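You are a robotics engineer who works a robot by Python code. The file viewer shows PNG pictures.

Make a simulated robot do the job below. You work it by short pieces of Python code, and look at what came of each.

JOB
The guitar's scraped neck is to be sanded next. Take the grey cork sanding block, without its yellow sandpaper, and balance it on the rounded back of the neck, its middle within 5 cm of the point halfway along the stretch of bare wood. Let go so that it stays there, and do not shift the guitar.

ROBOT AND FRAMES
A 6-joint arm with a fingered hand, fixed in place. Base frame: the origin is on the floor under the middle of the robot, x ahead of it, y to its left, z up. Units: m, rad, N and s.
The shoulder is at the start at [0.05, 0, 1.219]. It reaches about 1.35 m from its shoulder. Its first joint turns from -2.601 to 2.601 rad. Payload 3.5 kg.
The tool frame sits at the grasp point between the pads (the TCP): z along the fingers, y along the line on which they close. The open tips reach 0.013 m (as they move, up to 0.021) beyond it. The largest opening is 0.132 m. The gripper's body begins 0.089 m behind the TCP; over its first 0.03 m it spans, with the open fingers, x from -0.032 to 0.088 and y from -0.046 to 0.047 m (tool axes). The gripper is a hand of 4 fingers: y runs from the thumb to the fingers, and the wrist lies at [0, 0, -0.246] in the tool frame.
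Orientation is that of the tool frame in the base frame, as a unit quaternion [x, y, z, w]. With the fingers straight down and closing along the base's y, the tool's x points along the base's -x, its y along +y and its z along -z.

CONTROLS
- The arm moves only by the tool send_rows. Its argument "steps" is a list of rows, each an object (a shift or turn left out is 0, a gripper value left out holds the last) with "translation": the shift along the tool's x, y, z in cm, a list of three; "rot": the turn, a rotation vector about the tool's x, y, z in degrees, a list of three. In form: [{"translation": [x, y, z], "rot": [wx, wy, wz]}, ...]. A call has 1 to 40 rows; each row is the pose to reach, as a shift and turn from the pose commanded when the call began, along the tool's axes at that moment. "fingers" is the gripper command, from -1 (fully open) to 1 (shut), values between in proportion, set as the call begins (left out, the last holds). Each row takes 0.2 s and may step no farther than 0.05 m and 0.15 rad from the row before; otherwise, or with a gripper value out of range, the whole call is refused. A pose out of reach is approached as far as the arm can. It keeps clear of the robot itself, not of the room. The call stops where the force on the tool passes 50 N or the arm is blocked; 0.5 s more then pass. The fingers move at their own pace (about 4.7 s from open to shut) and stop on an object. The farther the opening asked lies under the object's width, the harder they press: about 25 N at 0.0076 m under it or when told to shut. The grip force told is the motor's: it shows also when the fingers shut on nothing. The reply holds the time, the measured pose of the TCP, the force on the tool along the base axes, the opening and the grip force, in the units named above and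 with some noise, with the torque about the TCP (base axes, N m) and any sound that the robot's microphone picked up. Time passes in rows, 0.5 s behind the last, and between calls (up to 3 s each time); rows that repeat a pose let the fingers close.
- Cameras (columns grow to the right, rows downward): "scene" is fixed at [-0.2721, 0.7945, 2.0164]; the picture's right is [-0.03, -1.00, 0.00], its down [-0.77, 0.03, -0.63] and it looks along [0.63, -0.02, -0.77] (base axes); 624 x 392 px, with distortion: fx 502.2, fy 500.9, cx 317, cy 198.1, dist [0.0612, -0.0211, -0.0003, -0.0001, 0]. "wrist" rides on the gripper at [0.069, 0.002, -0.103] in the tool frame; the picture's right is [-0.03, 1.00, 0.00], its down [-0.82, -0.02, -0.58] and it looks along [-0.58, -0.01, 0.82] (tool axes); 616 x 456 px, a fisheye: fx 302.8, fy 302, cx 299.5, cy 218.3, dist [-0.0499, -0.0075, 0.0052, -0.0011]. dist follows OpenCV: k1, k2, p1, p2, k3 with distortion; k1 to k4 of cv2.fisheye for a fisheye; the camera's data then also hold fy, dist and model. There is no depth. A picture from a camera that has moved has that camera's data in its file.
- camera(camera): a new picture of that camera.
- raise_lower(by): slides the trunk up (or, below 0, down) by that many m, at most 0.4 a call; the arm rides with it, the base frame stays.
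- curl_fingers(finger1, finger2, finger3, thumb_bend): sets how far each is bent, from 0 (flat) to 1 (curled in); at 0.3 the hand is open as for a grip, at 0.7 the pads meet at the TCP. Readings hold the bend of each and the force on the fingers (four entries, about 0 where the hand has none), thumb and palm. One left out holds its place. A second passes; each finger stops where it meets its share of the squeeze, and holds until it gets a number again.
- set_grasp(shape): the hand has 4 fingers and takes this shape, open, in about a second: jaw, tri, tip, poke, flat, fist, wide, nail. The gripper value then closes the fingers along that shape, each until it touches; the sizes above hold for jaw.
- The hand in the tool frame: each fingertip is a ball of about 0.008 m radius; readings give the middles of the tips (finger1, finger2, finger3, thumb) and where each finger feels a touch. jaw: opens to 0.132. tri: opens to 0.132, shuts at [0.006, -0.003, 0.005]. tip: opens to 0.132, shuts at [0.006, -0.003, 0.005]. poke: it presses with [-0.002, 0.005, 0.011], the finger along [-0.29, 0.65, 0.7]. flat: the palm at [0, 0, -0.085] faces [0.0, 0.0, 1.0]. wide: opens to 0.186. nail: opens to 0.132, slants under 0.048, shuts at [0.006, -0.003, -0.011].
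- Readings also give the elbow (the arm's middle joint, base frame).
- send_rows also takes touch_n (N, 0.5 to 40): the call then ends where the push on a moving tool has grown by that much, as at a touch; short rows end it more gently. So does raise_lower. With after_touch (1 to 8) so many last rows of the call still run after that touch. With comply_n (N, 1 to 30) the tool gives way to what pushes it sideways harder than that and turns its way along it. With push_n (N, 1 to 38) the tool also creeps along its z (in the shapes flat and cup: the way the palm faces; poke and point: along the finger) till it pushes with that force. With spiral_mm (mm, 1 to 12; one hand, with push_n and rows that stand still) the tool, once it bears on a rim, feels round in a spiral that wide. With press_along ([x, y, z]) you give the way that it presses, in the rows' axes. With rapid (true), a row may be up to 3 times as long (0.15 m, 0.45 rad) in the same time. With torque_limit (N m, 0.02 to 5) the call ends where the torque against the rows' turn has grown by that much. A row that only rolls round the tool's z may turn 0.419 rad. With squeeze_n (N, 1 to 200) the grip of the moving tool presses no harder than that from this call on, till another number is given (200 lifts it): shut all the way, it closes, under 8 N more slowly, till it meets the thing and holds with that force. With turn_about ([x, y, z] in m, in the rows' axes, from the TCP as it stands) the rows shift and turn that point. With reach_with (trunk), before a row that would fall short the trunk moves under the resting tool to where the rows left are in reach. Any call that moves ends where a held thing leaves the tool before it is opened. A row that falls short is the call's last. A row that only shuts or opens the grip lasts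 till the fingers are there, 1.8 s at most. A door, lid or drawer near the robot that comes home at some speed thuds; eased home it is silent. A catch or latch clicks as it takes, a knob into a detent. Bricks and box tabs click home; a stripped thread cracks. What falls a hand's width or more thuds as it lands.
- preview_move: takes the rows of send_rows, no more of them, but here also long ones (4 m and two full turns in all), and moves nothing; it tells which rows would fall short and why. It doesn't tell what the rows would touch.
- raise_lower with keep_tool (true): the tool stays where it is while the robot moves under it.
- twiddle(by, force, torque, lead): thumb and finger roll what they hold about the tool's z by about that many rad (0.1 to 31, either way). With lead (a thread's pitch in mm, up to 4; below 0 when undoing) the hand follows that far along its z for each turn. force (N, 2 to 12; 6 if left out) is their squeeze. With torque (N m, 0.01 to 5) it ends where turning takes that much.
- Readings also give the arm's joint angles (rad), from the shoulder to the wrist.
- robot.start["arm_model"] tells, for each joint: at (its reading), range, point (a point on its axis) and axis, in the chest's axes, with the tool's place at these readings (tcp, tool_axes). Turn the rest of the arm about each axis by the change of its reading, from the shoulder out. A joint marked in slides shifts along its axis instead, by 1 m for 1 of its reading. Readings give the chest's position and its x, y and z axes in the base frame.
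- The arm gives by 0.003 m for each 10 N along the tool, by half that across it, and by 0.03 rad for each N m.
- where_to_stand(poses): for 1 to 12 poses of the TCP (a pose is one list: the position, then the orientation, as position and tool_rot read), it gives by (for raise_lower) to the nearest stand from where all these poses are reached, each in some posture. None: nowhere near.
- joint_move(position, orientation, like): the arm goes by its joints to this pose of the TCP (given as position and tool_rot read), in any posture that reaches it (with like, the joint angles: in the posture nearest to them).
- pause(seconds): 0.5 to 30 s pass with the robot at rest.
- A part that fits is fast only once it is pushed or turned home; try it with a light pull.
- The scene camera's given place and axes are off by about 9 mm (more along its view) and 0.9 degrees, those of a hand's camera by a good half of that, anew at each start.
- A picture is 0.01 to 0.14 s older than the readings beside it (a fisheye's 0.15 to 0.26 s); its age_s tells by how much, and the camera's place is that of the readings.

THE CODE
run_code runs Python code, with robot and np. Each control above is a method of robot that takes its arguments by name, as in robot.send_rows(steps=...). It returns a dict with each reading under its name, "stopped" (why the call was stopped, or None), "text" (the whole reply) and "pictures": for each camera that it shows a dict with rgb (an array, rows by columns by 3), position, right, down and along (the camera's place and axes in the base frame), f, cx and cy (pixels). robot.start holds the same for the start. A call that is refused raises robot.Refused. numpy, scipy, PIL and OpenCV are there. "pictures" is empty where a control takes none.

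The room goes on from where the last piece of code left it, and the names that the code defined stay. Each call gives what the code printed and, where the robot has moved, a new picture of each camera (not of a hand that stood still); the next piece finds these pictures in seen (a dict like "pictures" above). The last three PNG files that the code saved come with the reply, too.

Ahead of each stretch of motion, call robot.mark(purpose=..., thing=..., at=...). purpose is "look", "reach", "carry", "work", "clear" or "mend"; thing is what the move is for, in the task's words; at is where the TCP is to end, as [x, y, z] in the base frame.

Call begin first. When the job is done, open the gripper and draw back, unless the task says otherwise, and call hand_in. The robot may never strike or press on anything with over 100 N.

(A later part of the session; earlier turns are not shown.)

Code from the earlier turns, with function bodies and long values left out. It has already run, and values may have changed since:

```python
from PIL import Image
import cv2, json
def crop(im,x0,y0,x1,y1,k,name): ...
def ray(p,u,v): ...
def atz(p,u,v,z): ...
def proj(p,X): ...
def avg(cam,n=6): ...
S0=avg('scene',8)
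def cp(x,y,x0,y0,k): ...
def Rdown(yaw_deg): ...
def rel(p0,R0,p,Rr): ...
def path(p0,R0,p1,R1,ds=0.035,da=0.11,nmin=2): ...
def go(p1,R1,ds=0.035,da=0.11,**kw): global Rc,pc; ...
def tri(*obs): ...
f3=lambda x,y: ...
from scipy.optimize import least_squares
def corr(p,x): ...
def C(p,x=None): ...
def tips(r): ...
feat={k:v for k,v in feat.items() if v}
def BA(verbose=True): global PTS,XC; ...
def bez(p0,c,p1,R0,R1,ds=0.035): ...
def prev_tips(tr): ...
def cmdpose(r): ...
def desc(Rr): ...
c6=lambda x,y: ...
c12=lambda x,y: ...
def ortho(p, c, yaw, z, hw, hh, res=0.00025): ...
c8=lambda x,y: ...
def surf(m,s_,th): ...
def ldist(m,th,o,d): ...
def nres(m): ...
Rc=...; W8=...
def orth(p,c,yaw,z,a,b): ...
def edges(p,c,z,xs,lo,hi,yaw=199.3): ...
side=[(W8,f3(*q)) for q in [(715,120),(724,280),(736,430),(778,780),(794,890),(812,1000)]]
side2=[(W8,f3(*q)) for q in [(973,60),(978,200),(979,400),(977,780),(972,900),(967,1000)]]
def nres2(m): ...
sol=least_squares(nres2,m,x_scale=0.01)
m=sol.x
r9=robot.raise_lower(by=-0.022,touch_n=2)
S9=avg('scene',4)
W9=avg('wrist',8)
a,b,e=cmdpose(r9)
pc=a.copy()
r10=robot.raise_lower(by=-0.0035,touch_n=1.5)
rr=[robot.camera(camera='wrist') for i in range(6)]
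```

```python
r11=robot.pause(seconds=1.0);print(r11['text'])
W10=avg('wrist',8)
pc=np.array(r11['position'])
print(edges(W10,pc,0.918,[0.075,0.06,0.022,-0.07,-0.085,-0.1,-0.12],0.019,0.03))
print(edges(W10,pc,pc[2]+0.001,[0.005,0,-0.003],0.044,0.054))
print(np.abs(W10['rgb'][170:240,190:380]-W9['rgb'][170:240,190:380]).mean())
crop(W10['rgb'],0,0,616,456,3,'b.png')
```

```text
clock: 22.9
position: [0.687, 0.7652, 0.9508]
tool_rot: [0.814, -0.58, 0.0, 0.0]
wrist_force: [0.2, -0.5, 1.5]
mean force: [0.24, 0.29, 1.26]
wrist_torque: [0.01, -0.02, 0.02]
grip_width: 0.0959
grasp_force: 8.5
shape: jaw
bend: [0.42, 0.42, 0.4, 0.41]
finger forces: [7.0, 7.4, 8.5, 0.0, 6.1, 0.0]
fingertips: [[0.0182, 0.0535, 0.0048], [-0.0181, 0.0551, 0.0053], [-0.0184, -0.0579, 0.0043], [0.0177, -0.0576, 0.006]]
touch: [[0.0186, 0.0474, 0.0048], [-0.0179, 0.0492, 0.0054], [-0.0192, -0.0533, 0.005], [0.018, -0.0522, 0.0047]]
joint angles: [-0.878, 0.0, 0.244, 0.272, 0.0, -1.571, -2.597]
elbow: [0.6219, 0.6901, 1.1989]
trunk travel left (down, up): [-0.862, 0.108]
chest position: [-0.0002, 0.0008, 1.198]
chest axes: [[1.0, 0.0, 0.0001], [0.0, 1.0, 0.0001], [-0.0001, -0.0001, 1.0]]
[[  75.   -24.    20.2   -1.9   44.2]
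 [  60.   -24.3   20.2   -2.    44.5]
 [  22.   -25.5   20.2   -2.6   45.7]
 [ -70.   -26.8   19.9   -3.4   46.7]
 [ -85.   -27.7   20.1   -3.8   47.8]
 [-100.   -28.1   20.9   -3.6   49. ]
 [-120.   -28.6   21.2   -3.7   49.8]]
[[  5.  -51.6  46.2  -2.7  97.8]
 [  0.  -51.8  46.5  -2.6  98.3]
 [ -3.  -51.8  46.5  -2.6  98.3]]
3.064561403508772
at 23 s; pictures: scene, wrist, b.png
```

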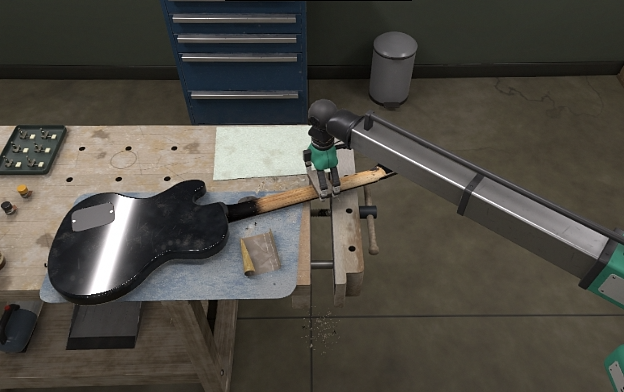

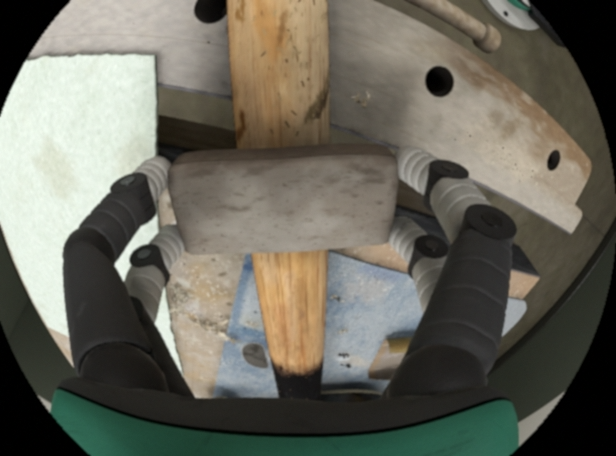

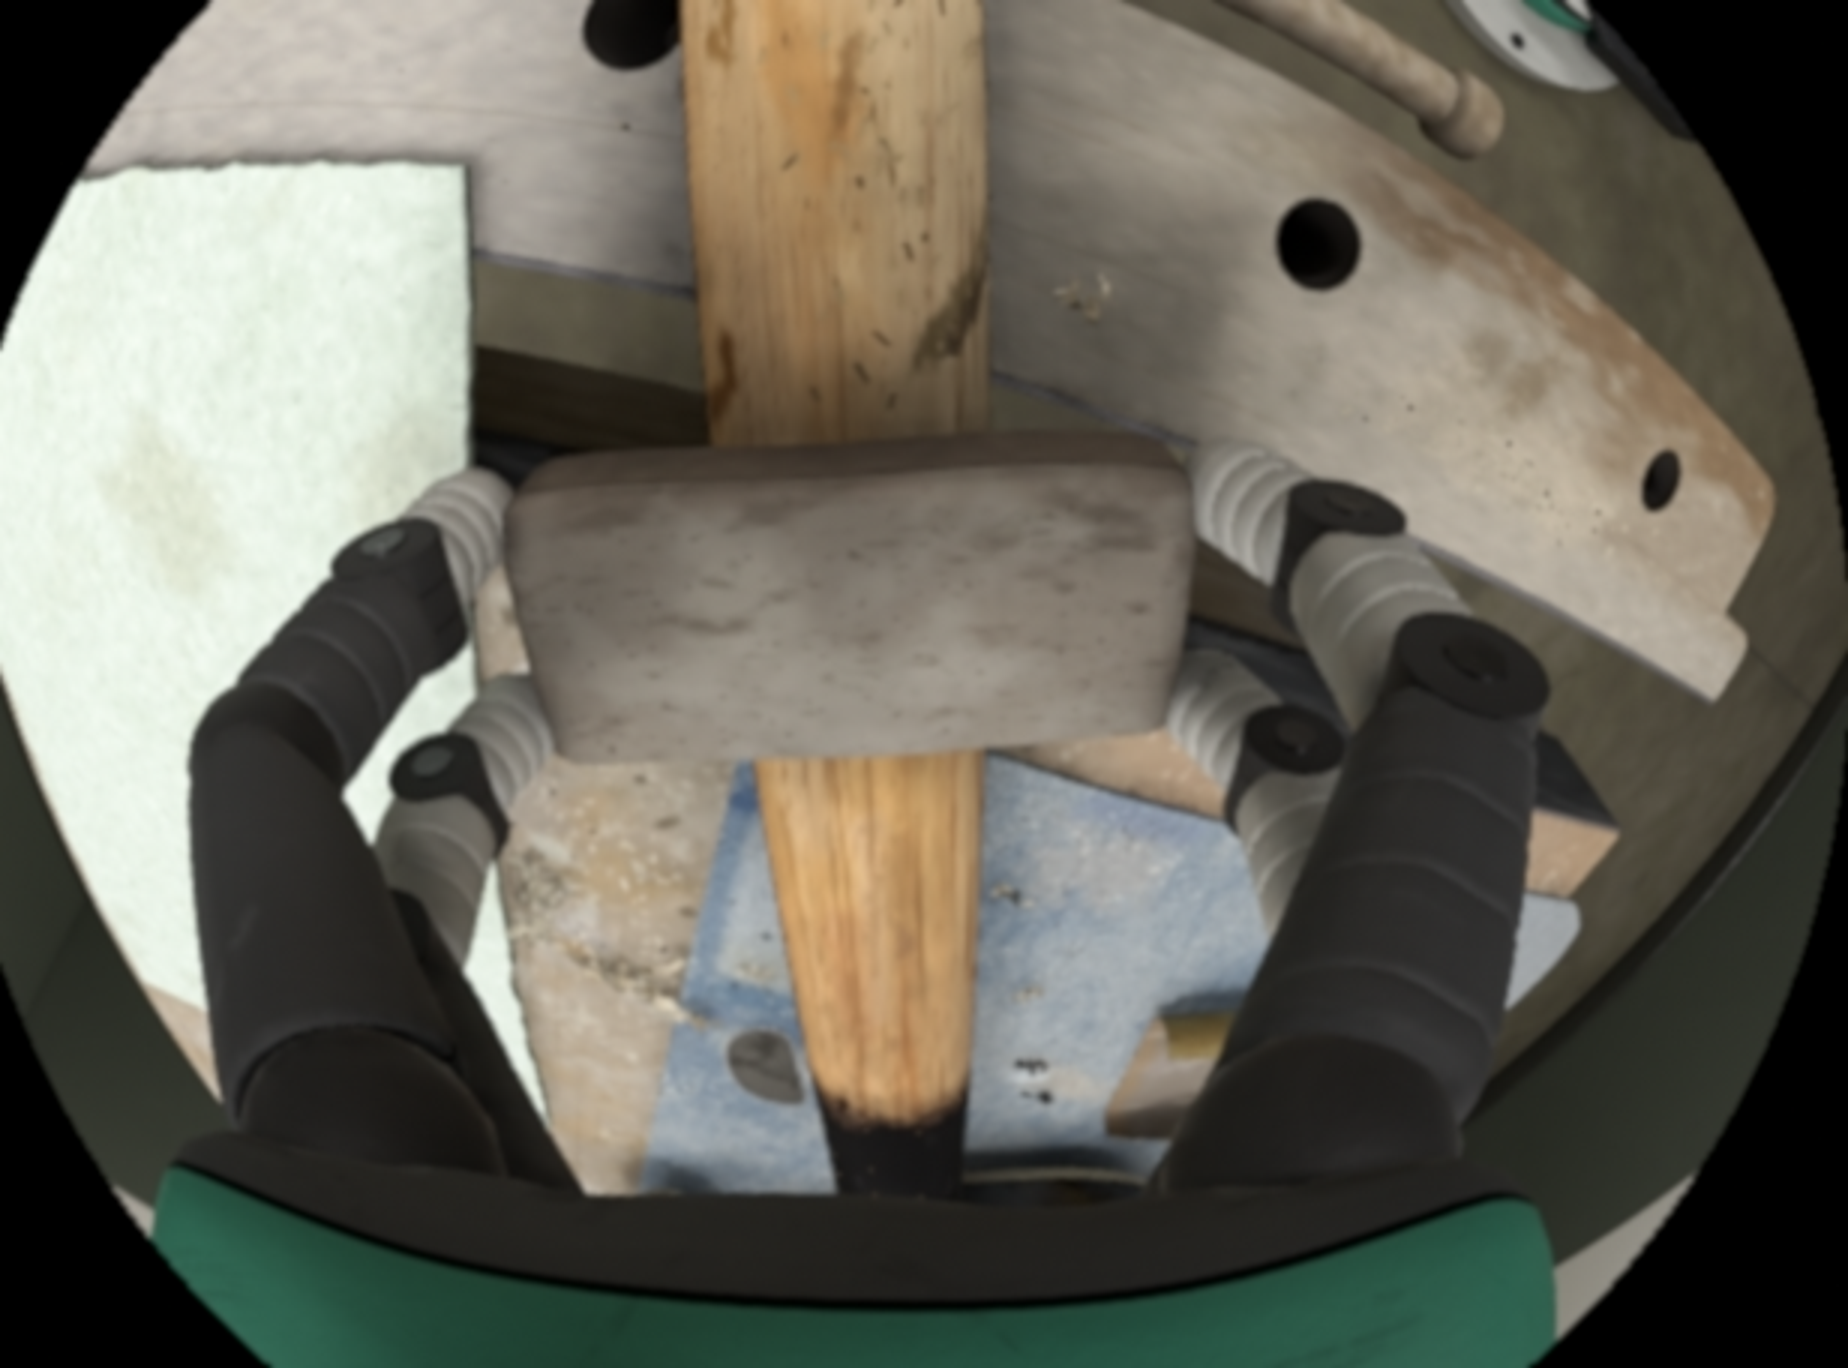

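```python
robot.mark(purpose='clear',thing='grey cork sanding block',at=pc.tolist())
r12=robot.send_rows(steps=[{'translation':[0,0,0]}],fingers=-1);print(r12['text'])
W11=avg('wrist',6);S11=avg('scene',4)
print(edges(W11,pc,0.918,[0.075,0.06,0.022,-0.07,-0.085,-0.1,-0.12],0.019,0.03))
print(edges(W11,pc,pc[2]+0.001,[0.005,0,-0.003],0.042,0.056))
crop(S11['rgb'],270,130,370,220,12,'a.png')
crop(W11['rgb'],0,0,616,456,3,'b.png')
```

```text
clock: 24.2
position: [0.687, 0.7653, 0.9507]
tool_rot: [0.814, -0.58, 0.0, 0.0]
wrist_force: [-0.8, 1.0, 0.0]
mean force: [0.07, 0.06, 0.58]
wrist_torque: [0.0, -0.01, -0.01]
grip_width: 0.1318
grasp_force: 0.0
shape: jaw
bend: [0.3, 0.3, 0.3, 0.3]
finger forces: [0.0, 0.1, 0.0, 0.0, 0.0, 0.0]
fingertips: [[0.0174, 0.0746, 0.0049], [-0.0182, 0.0741, 0.0056], [-0.0176, -0.0741, 0.0042], [0.0182, -0.0745, 0.0071]]
joint angles: [-0.878, 0.0, 0.244, 0.272, -0.002, -1.571, -2.597]
elbow: [0.6219, 0.6901, 1.1989]
joints allow a turn about the tool's z of: [5.585, -0.349]
trunk travel left (down, up): [-0.862, 0.108]
chest position: [-0.0001, 0.0009, 1.198]
chest axes: [[1.0, 0.0, 0.0], [0.0, 1.0, 0.0], [0.0, 0.0, 1.0]]
[[  75.   -24.1   20.2   -1.9   44.3]
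 [  60.   -24.4   20.3   -2.    44.7]
 [  22.   -25.6   20.2   -2.7   45.8]
 [ -70.   -26.8   19.9   -3.4   46.7]
 [ -85.   -27.7   21.7   -3.    49.4]
 [-100.   -28.2   21.    -3.6   49.2]
 [-120.   -28.6   21.2   -3.7   49.8]]
[[  5.  -50.9  46.4  -2.2  97.3]
 [  0.  -51.1  46.6  -2.2  97.7]
 [ -3.  -51.2  46.7  -2.2  97.9]]
at 24 s; pictures: scene, wrist, a.png, b.png
```

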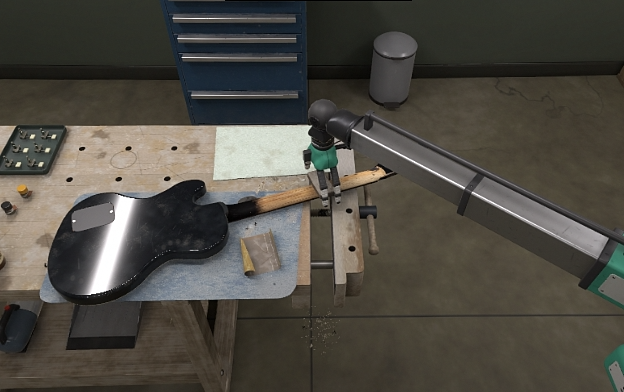

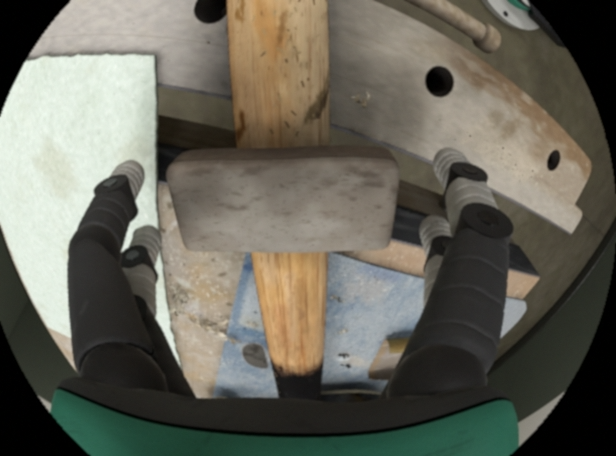

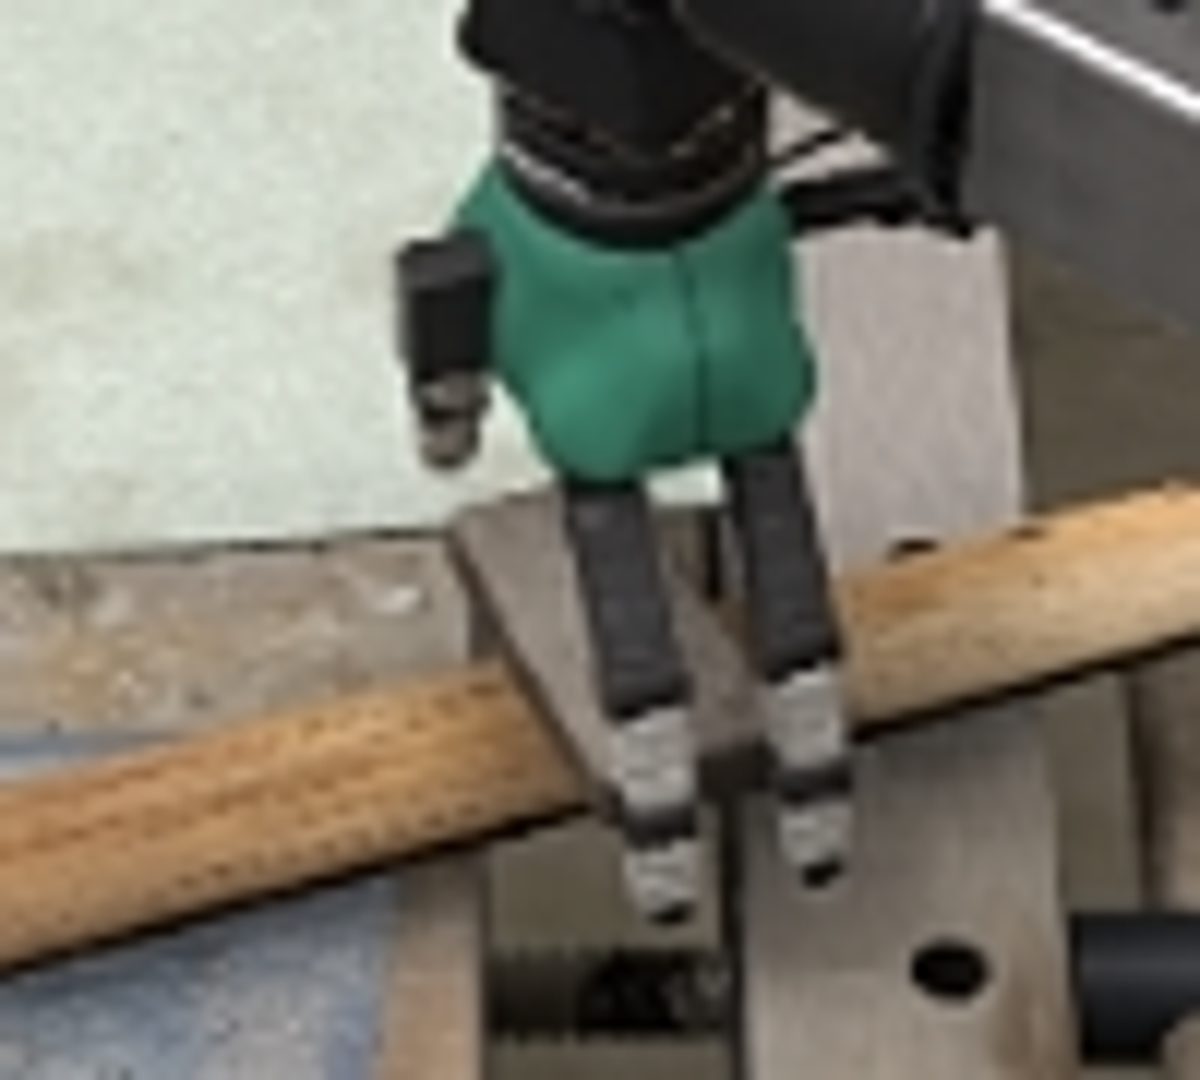

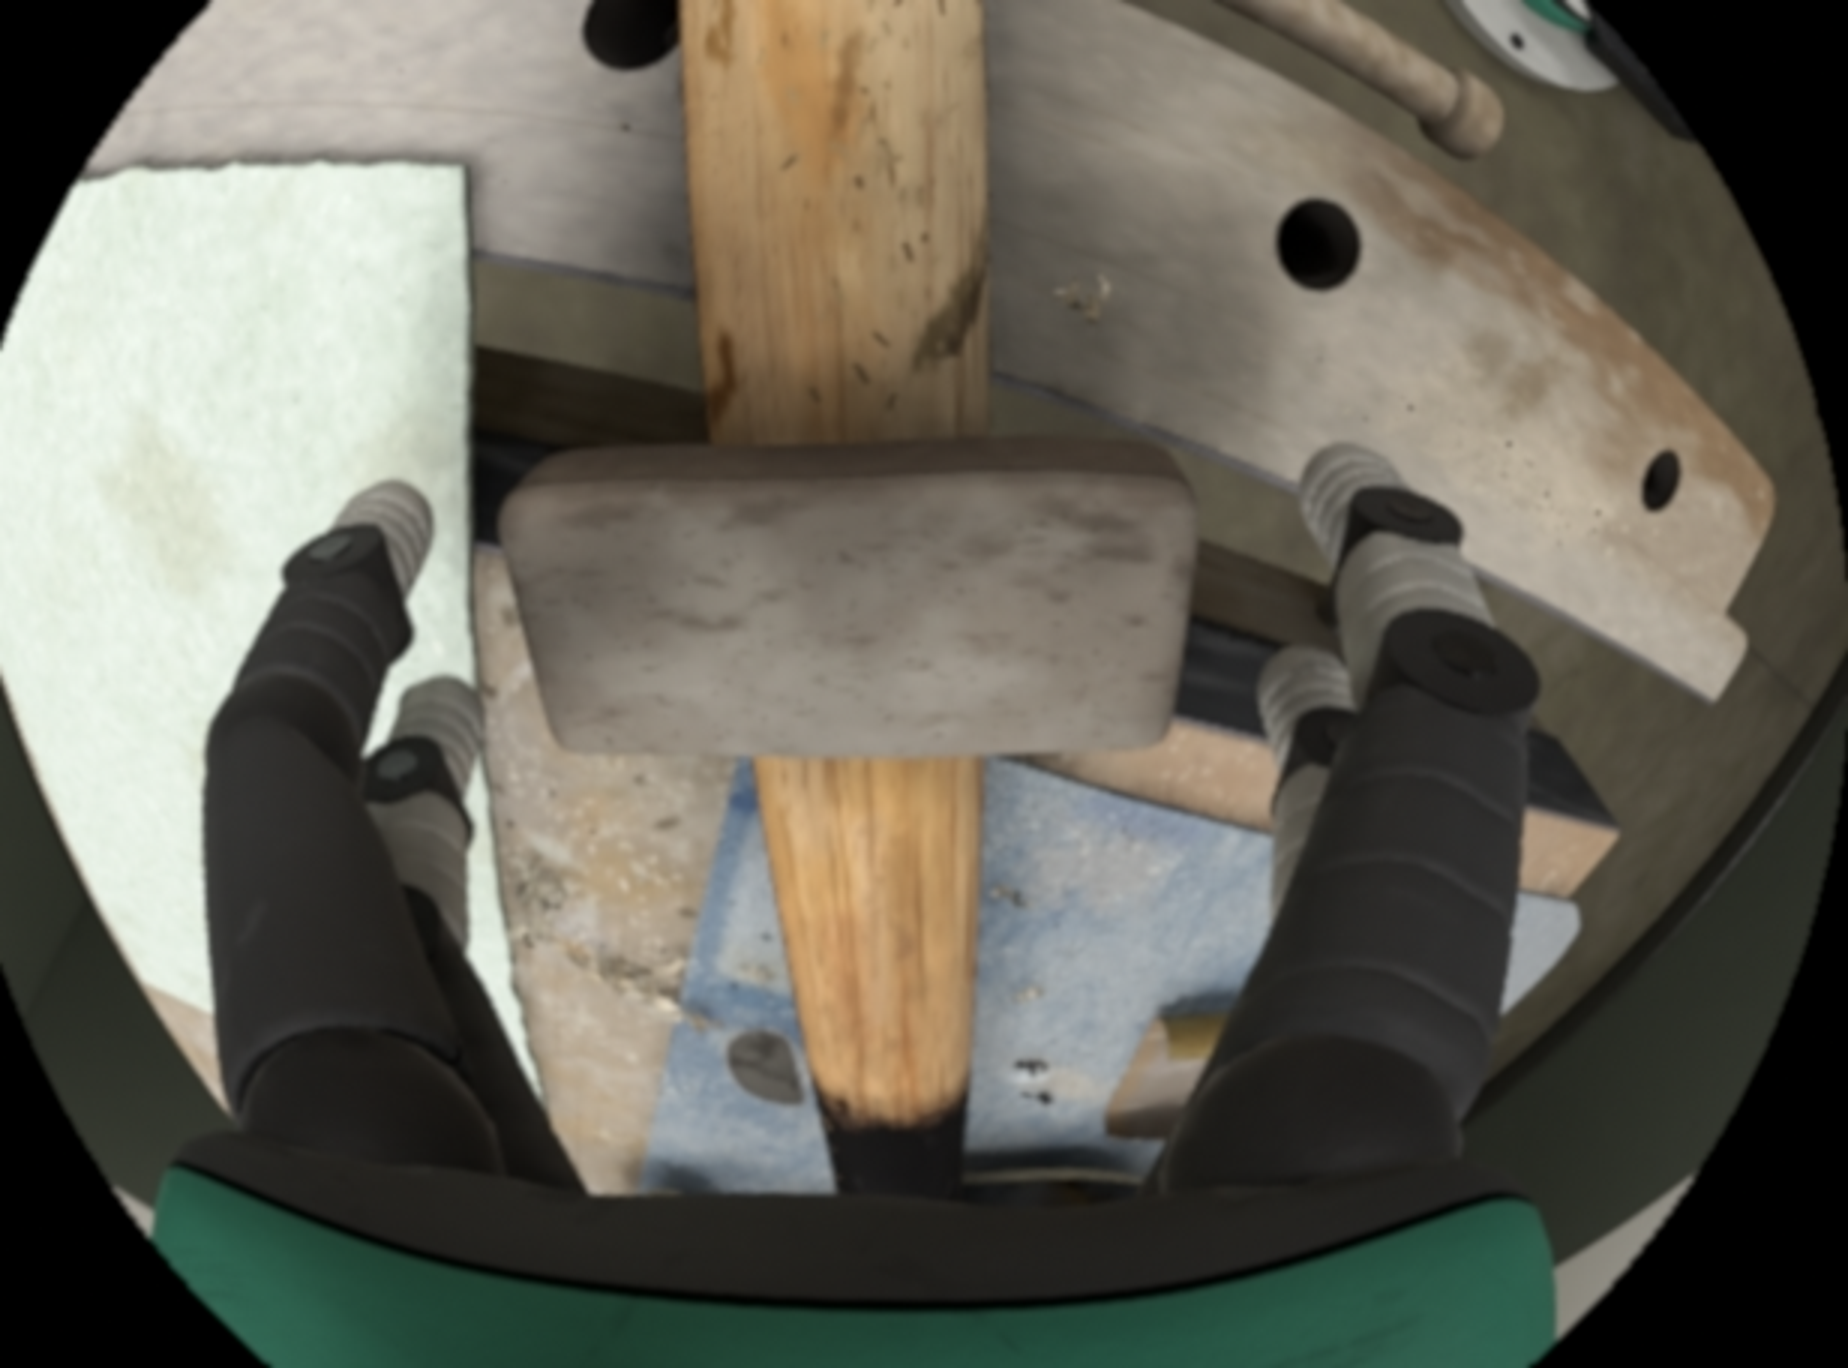

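```python
robot.mark(purpose='clear',thing='grey cork sanding block',at=[0.687,0.7653,1.055])
r13=robot.raise_lower(by=0.104);print(r13['text'])
W12=avg('wrist',6);S12=avg('scene',6)
crop(S12['rgb'],200,90,450,310,6,'a.png')
crop(W12['rgb'],0,0,616,456,3,'b.png')
print(edges(W12,pc,pc[2]+0.001,[0.005,0,-0.003],0.042,0.056))
```

```text
clock: 25.7
position: [0.6862, 0.766, 1.0558]
tool_rot: [0.814, -0.58, 0.0, 0.0]
wrist_force: [0.5, 0.6, 0.1]
wrist_torque: [0.01, -0.03, 0.0]
grip_width: 0.1318
grasp_force: 0.0
shape: jaw
bend: [0.3, 0.3, 0.3, 0.3]
finger forces: [0.0, 0.1, 0.0, 0.0, 0.0, 0.0]
fingertips: [[0.0174, 0.0746, 0.0049], [-0.0182, 0.0741, 0.0056], [-0.0176, -0.0741, 0.0042], [0.0182, -0.0745, 0.0071]]
joint angles: [-0.878, 0.0, 0.244, 0.272, -0.002, -1.571, -2.597]
elbow: [0.6231, 0.6903, 1.3024]
trunk travel left (down, up): [-0.966, 0.004]
chest position: [-0.0007, -0.0015, 1.3017]
chest axes: [[1.0, 0.0, 0.0002], [0.0, 1.0, 0.0003], [-0.0002, -0.0003, 1.0]]
[[  5.  -55.4  50.6  -2.4 106. ]
 [  0.  -55.2  50.6  -2.3 105.8]
 [ -3.  -54.   50.7  -1.6 104.7]]
at 26 s; pictures: scene, wrist, a.png, b.png
```

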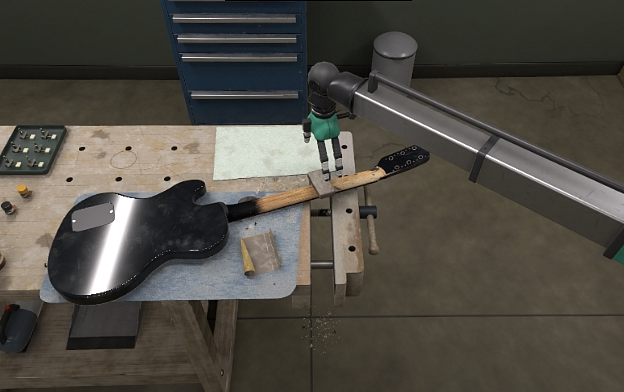

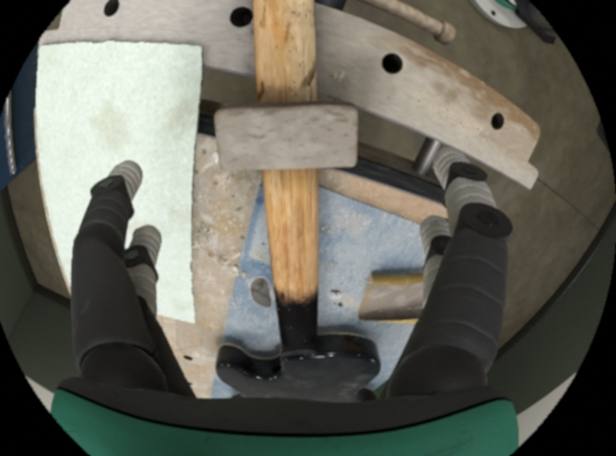

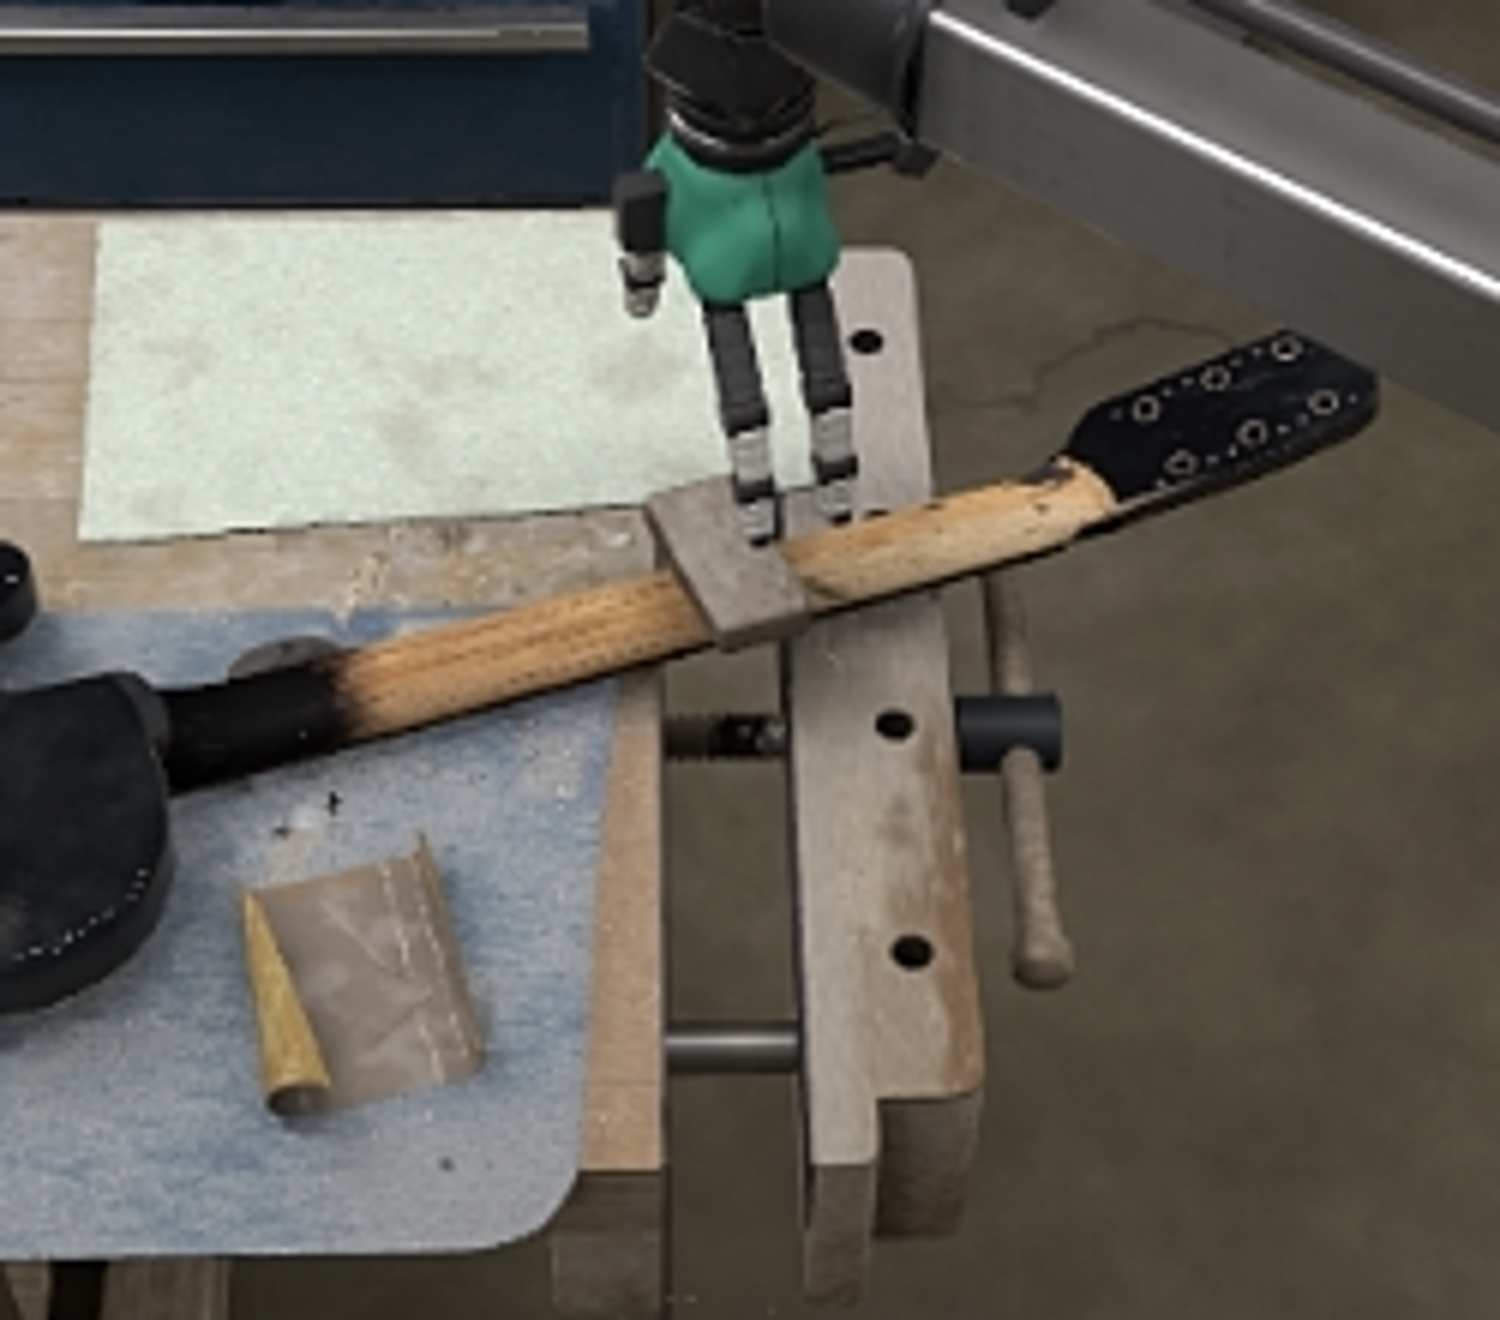

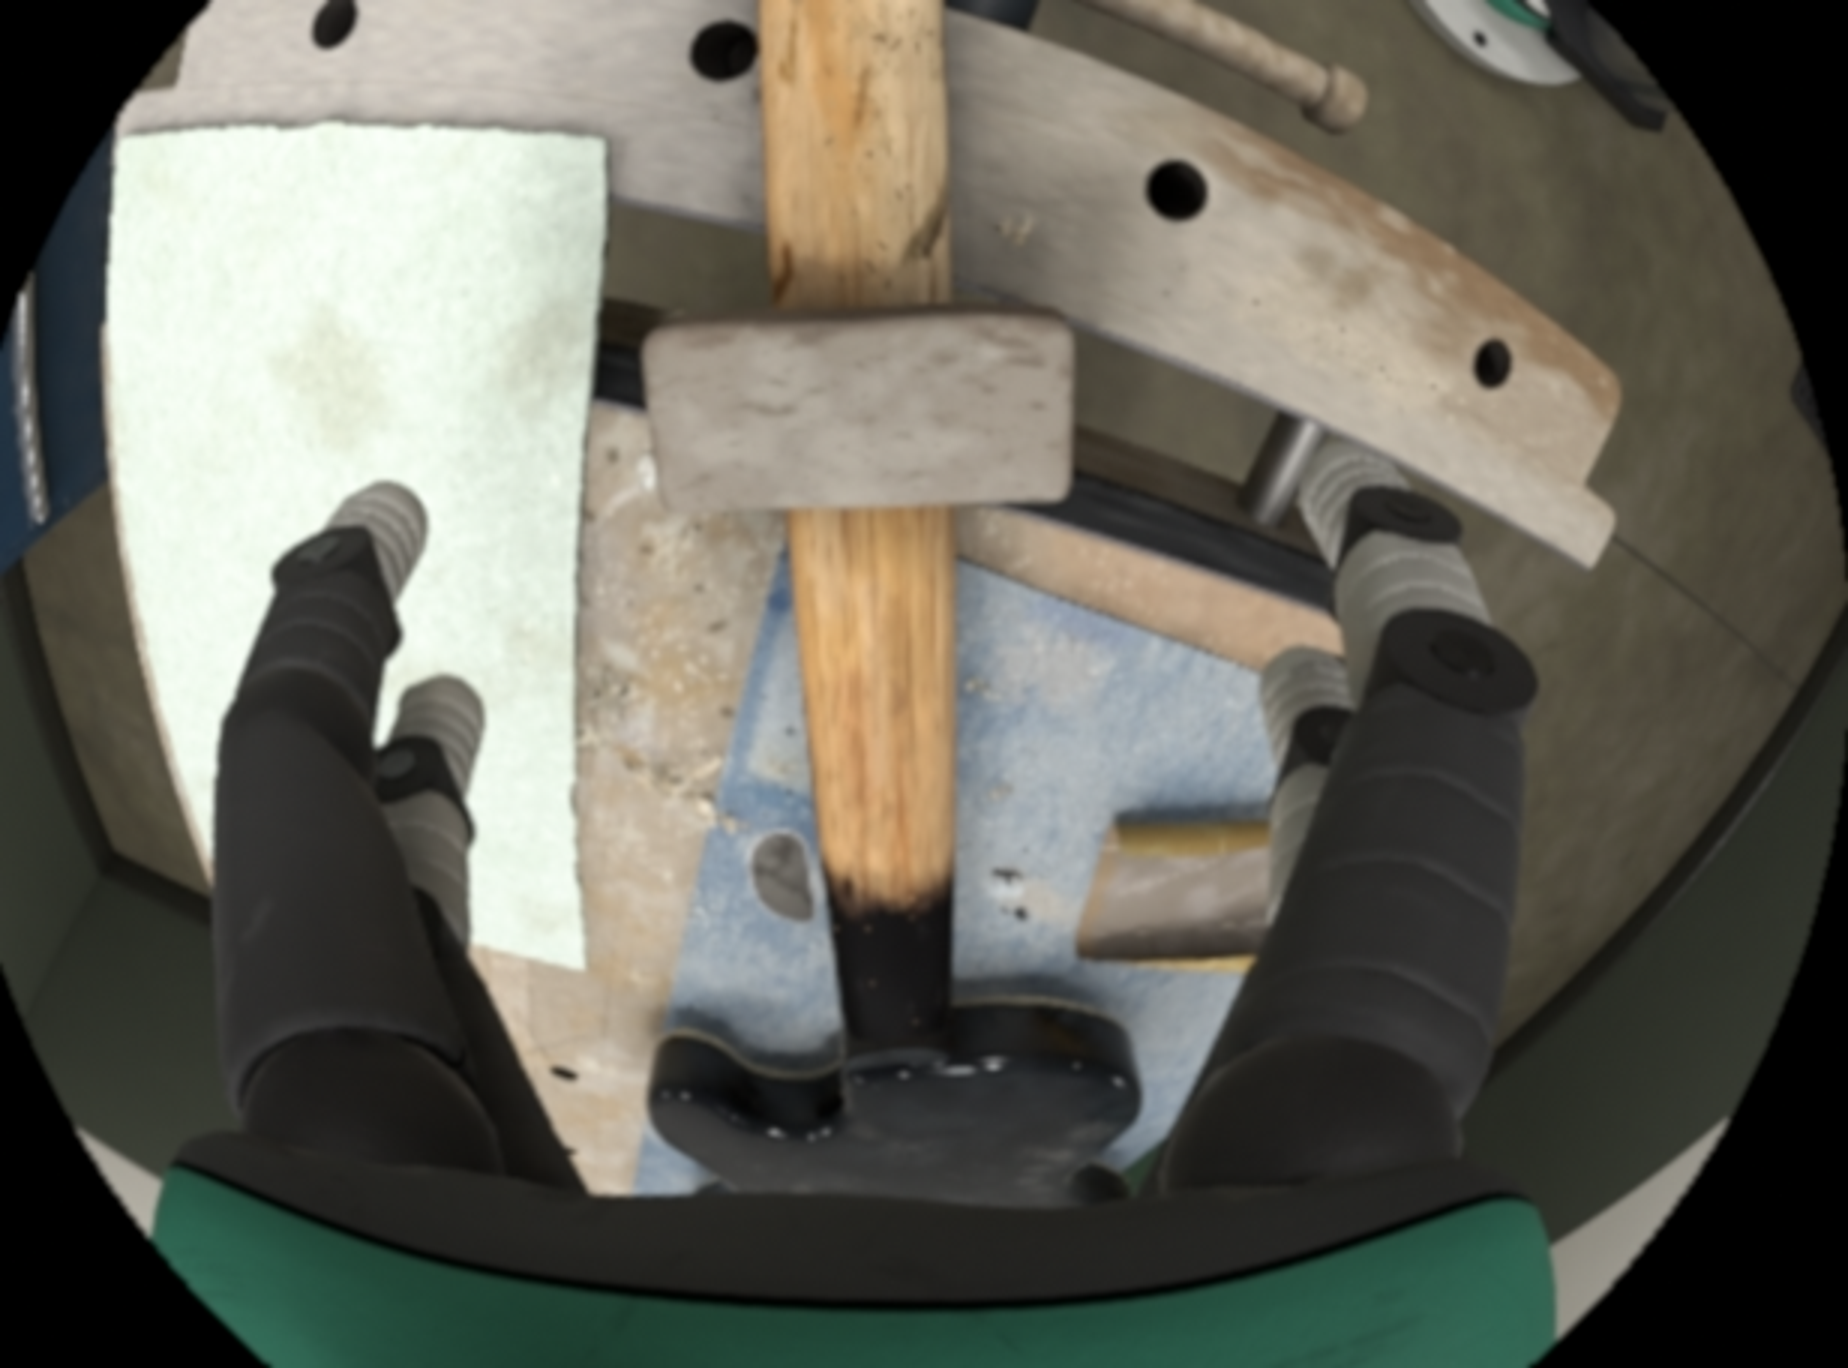

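```python
print(proj(C(W12),np.array([PTS['h1'],PTS['h2'],PTS['m2']]))*3+1.5)
Ws=[]
for dt in (2.0,0.7):
    r14=robot.pause(seconds=dt);w=avg('wrist',4);Ws.append(w)
    print(r14['position'],edges(w,pc,pc[2]+0.001,[0.005,0,-0.003],0.042,0.058))
S13=avg('scene',6)
g=lambda p,b:cv2.cvtColor(p['rgb'].astype(np.float32),cv2.COLOR_RGB2GRAY)[b[1]:b[3],b[0]:b[2]]
def shift(p,q,b):
    w=np.eye(2,3,dtype=np.float32);cc,w=cv2.findTransformECC(g(p,b),g(q,b),w,cv2.MOTION_TRANSLATION);return round(cc,3),w[:,2].round(2)
print('body',shift(S0,S13,(40,175,235,305)),'head',shift(S0,S13,(372,152,420,182)),'paper curl',shift(S0,S13,(236,240,250,280)))
print('block',shift(S12,S13,(305,178,338,200)),shift(Ws[0],Ws[1],(205,95,250,175)),shift(Ws[0],Ws[1],(325,95,370,175)))
bc=atz(C(S13),*cp(727,553,200,90,6),0.951);mid=surf(m,[0.005],np.pi/2)[0];print(bc,mid,np.linalg.norm((bc-mid)[:2]))
crop(Ws[1]['rgb'],0,0,616,456,3,'b.png');crop(S13['rgb'],280,150,360,215,12,'a.png')
```

```text
[[1469.63441693  356.30451179]
 [1162.26654136  192.54972673]
 [1016.54896322  891.84314718]]
[0.6867, 0.7662, 1.0554] [[  5.  -50.4  48.4  -1.   98.8]
 [  0.  -49.7  48.4  -0.6  98.1]
 [ -3.  -51.2  48.5  -1.3  99.7]]
[0.6867, 0.7662, 1.0554] [[  5.  -50.4  48.4  -1.   98.8]
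 [  0.  -49.6  48.5  -0.5  98.1]
 [ -3.  -51.1  48.5  -1.3  99.6]]
body (1.0, array([-0.  ,  0.01], dtype=float32)) head (0.997, array([-0.07, -0.01], dtype=float32)) paper curl (0.831, array([0.34, 0.23], dtype=float32))
block (0.999, array([0.  , 0.03], dtype=float32)) (1.0, array([-0.03,  0.03], dtype=float32)) (1.0, array([0.  , 0.01], dtype=float32))
[0.68564298 0.7676309  0.951     ] [0.6872761  0.76710684 0.932235  ] 0.0017151468105450012
at 28 s; pictures: scene, wrist, b.png, a.png
```

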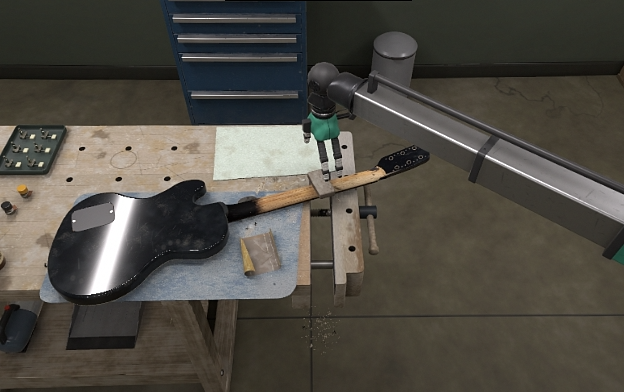

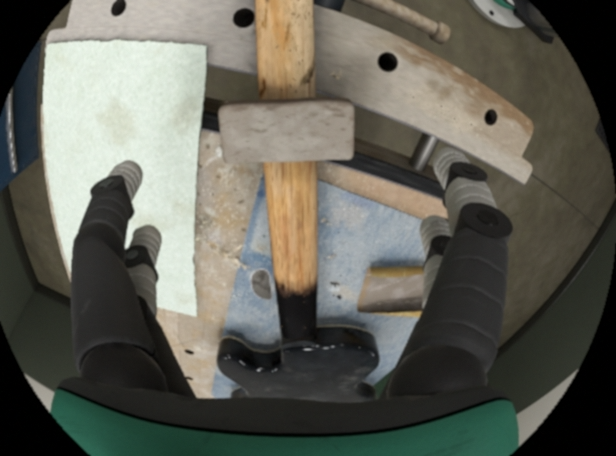

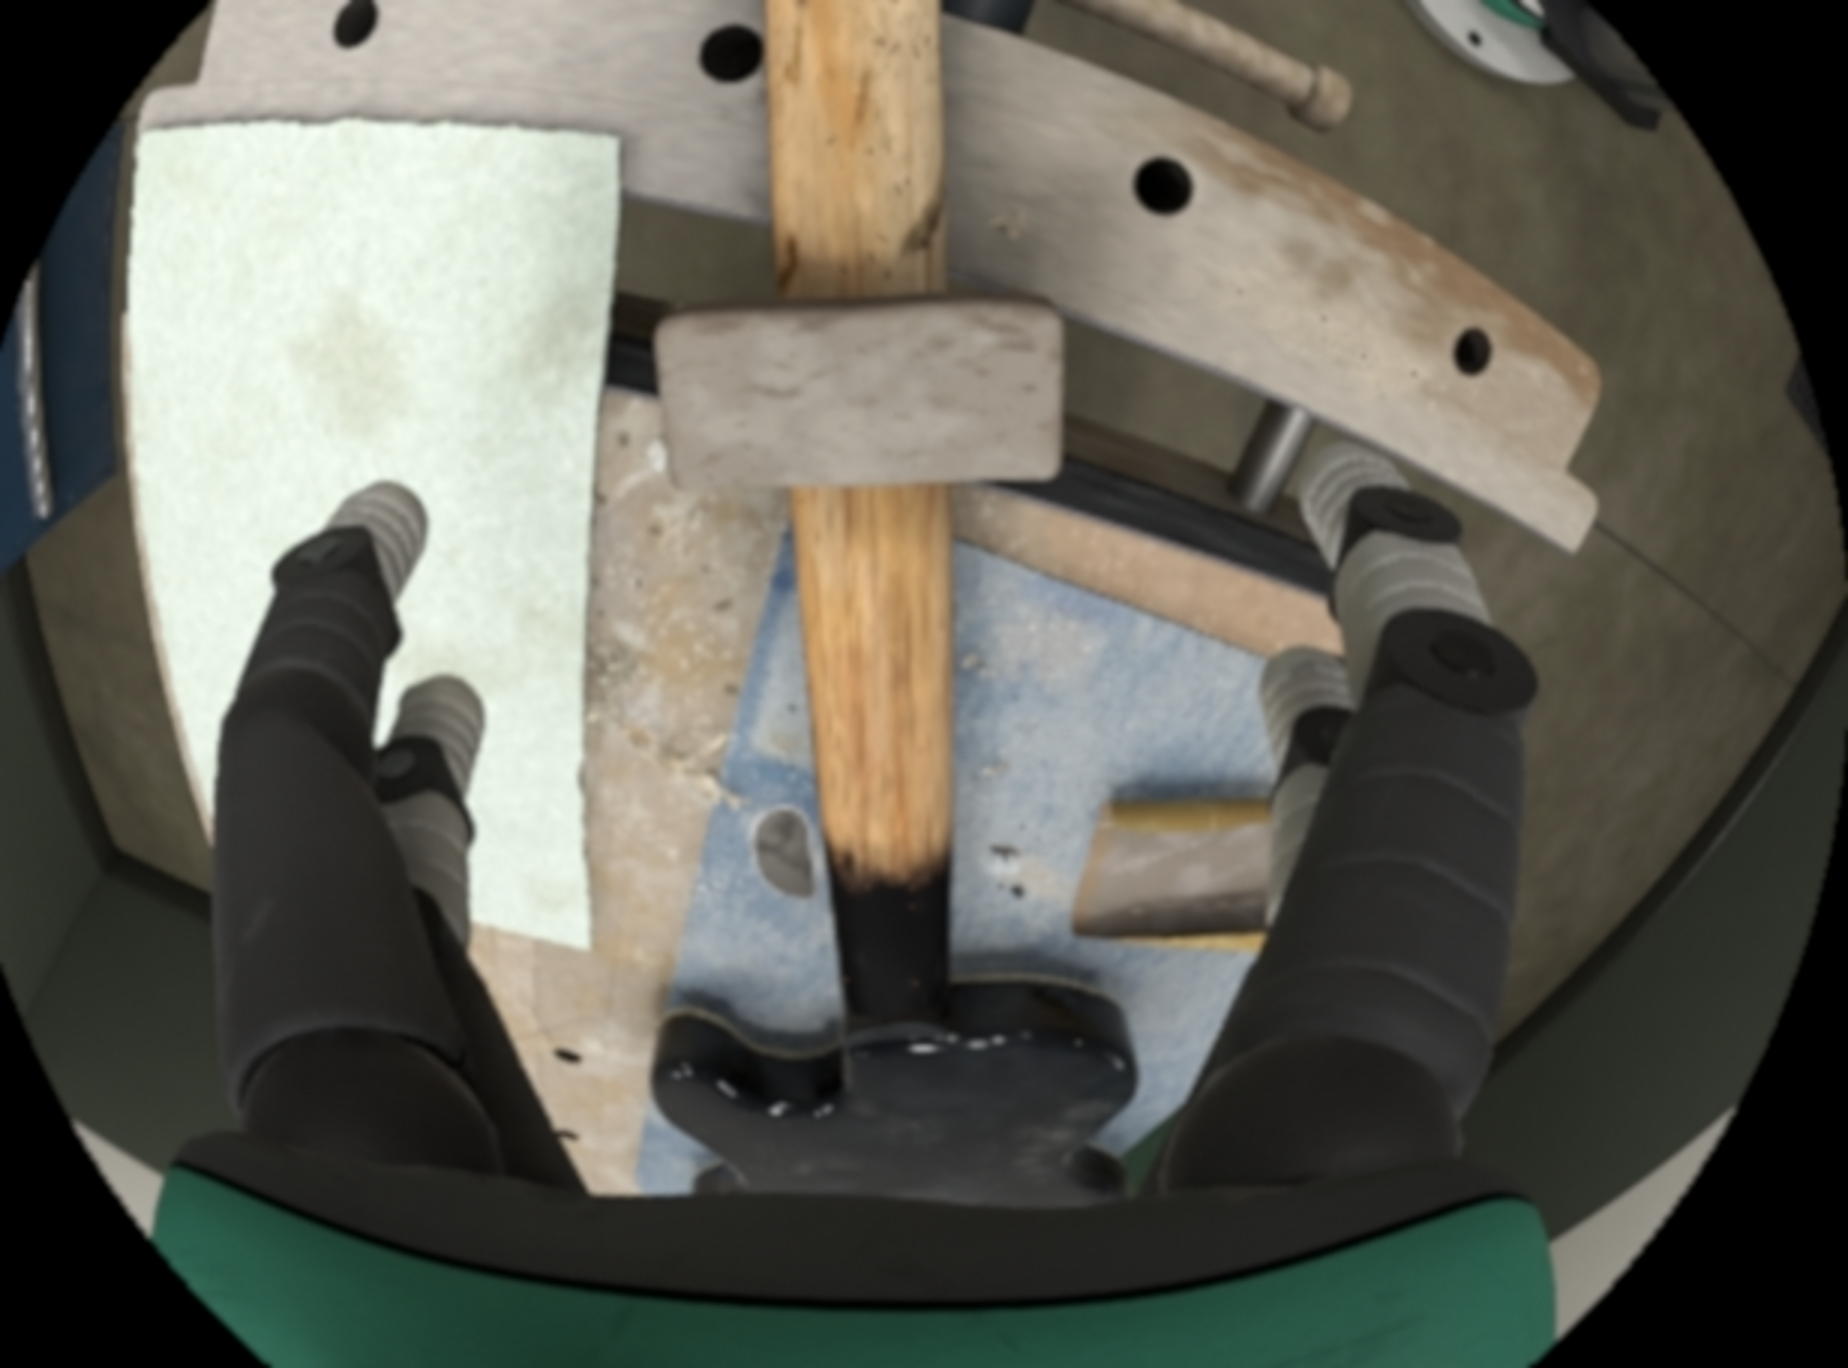

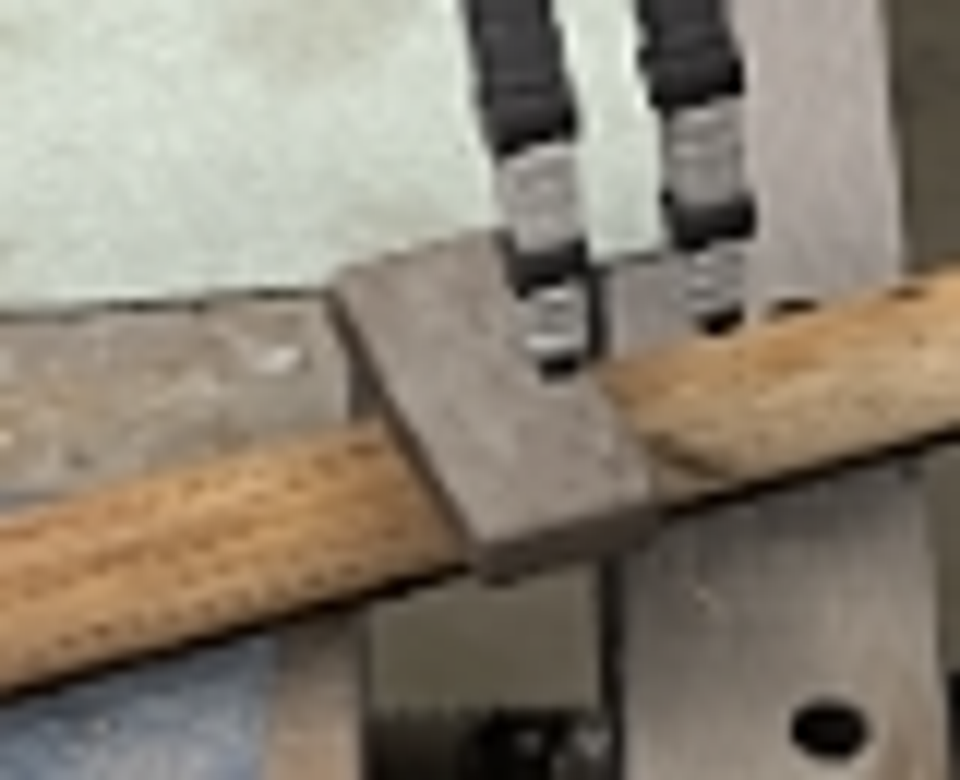

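Request:
hand_in()

```text
Handed in.
```

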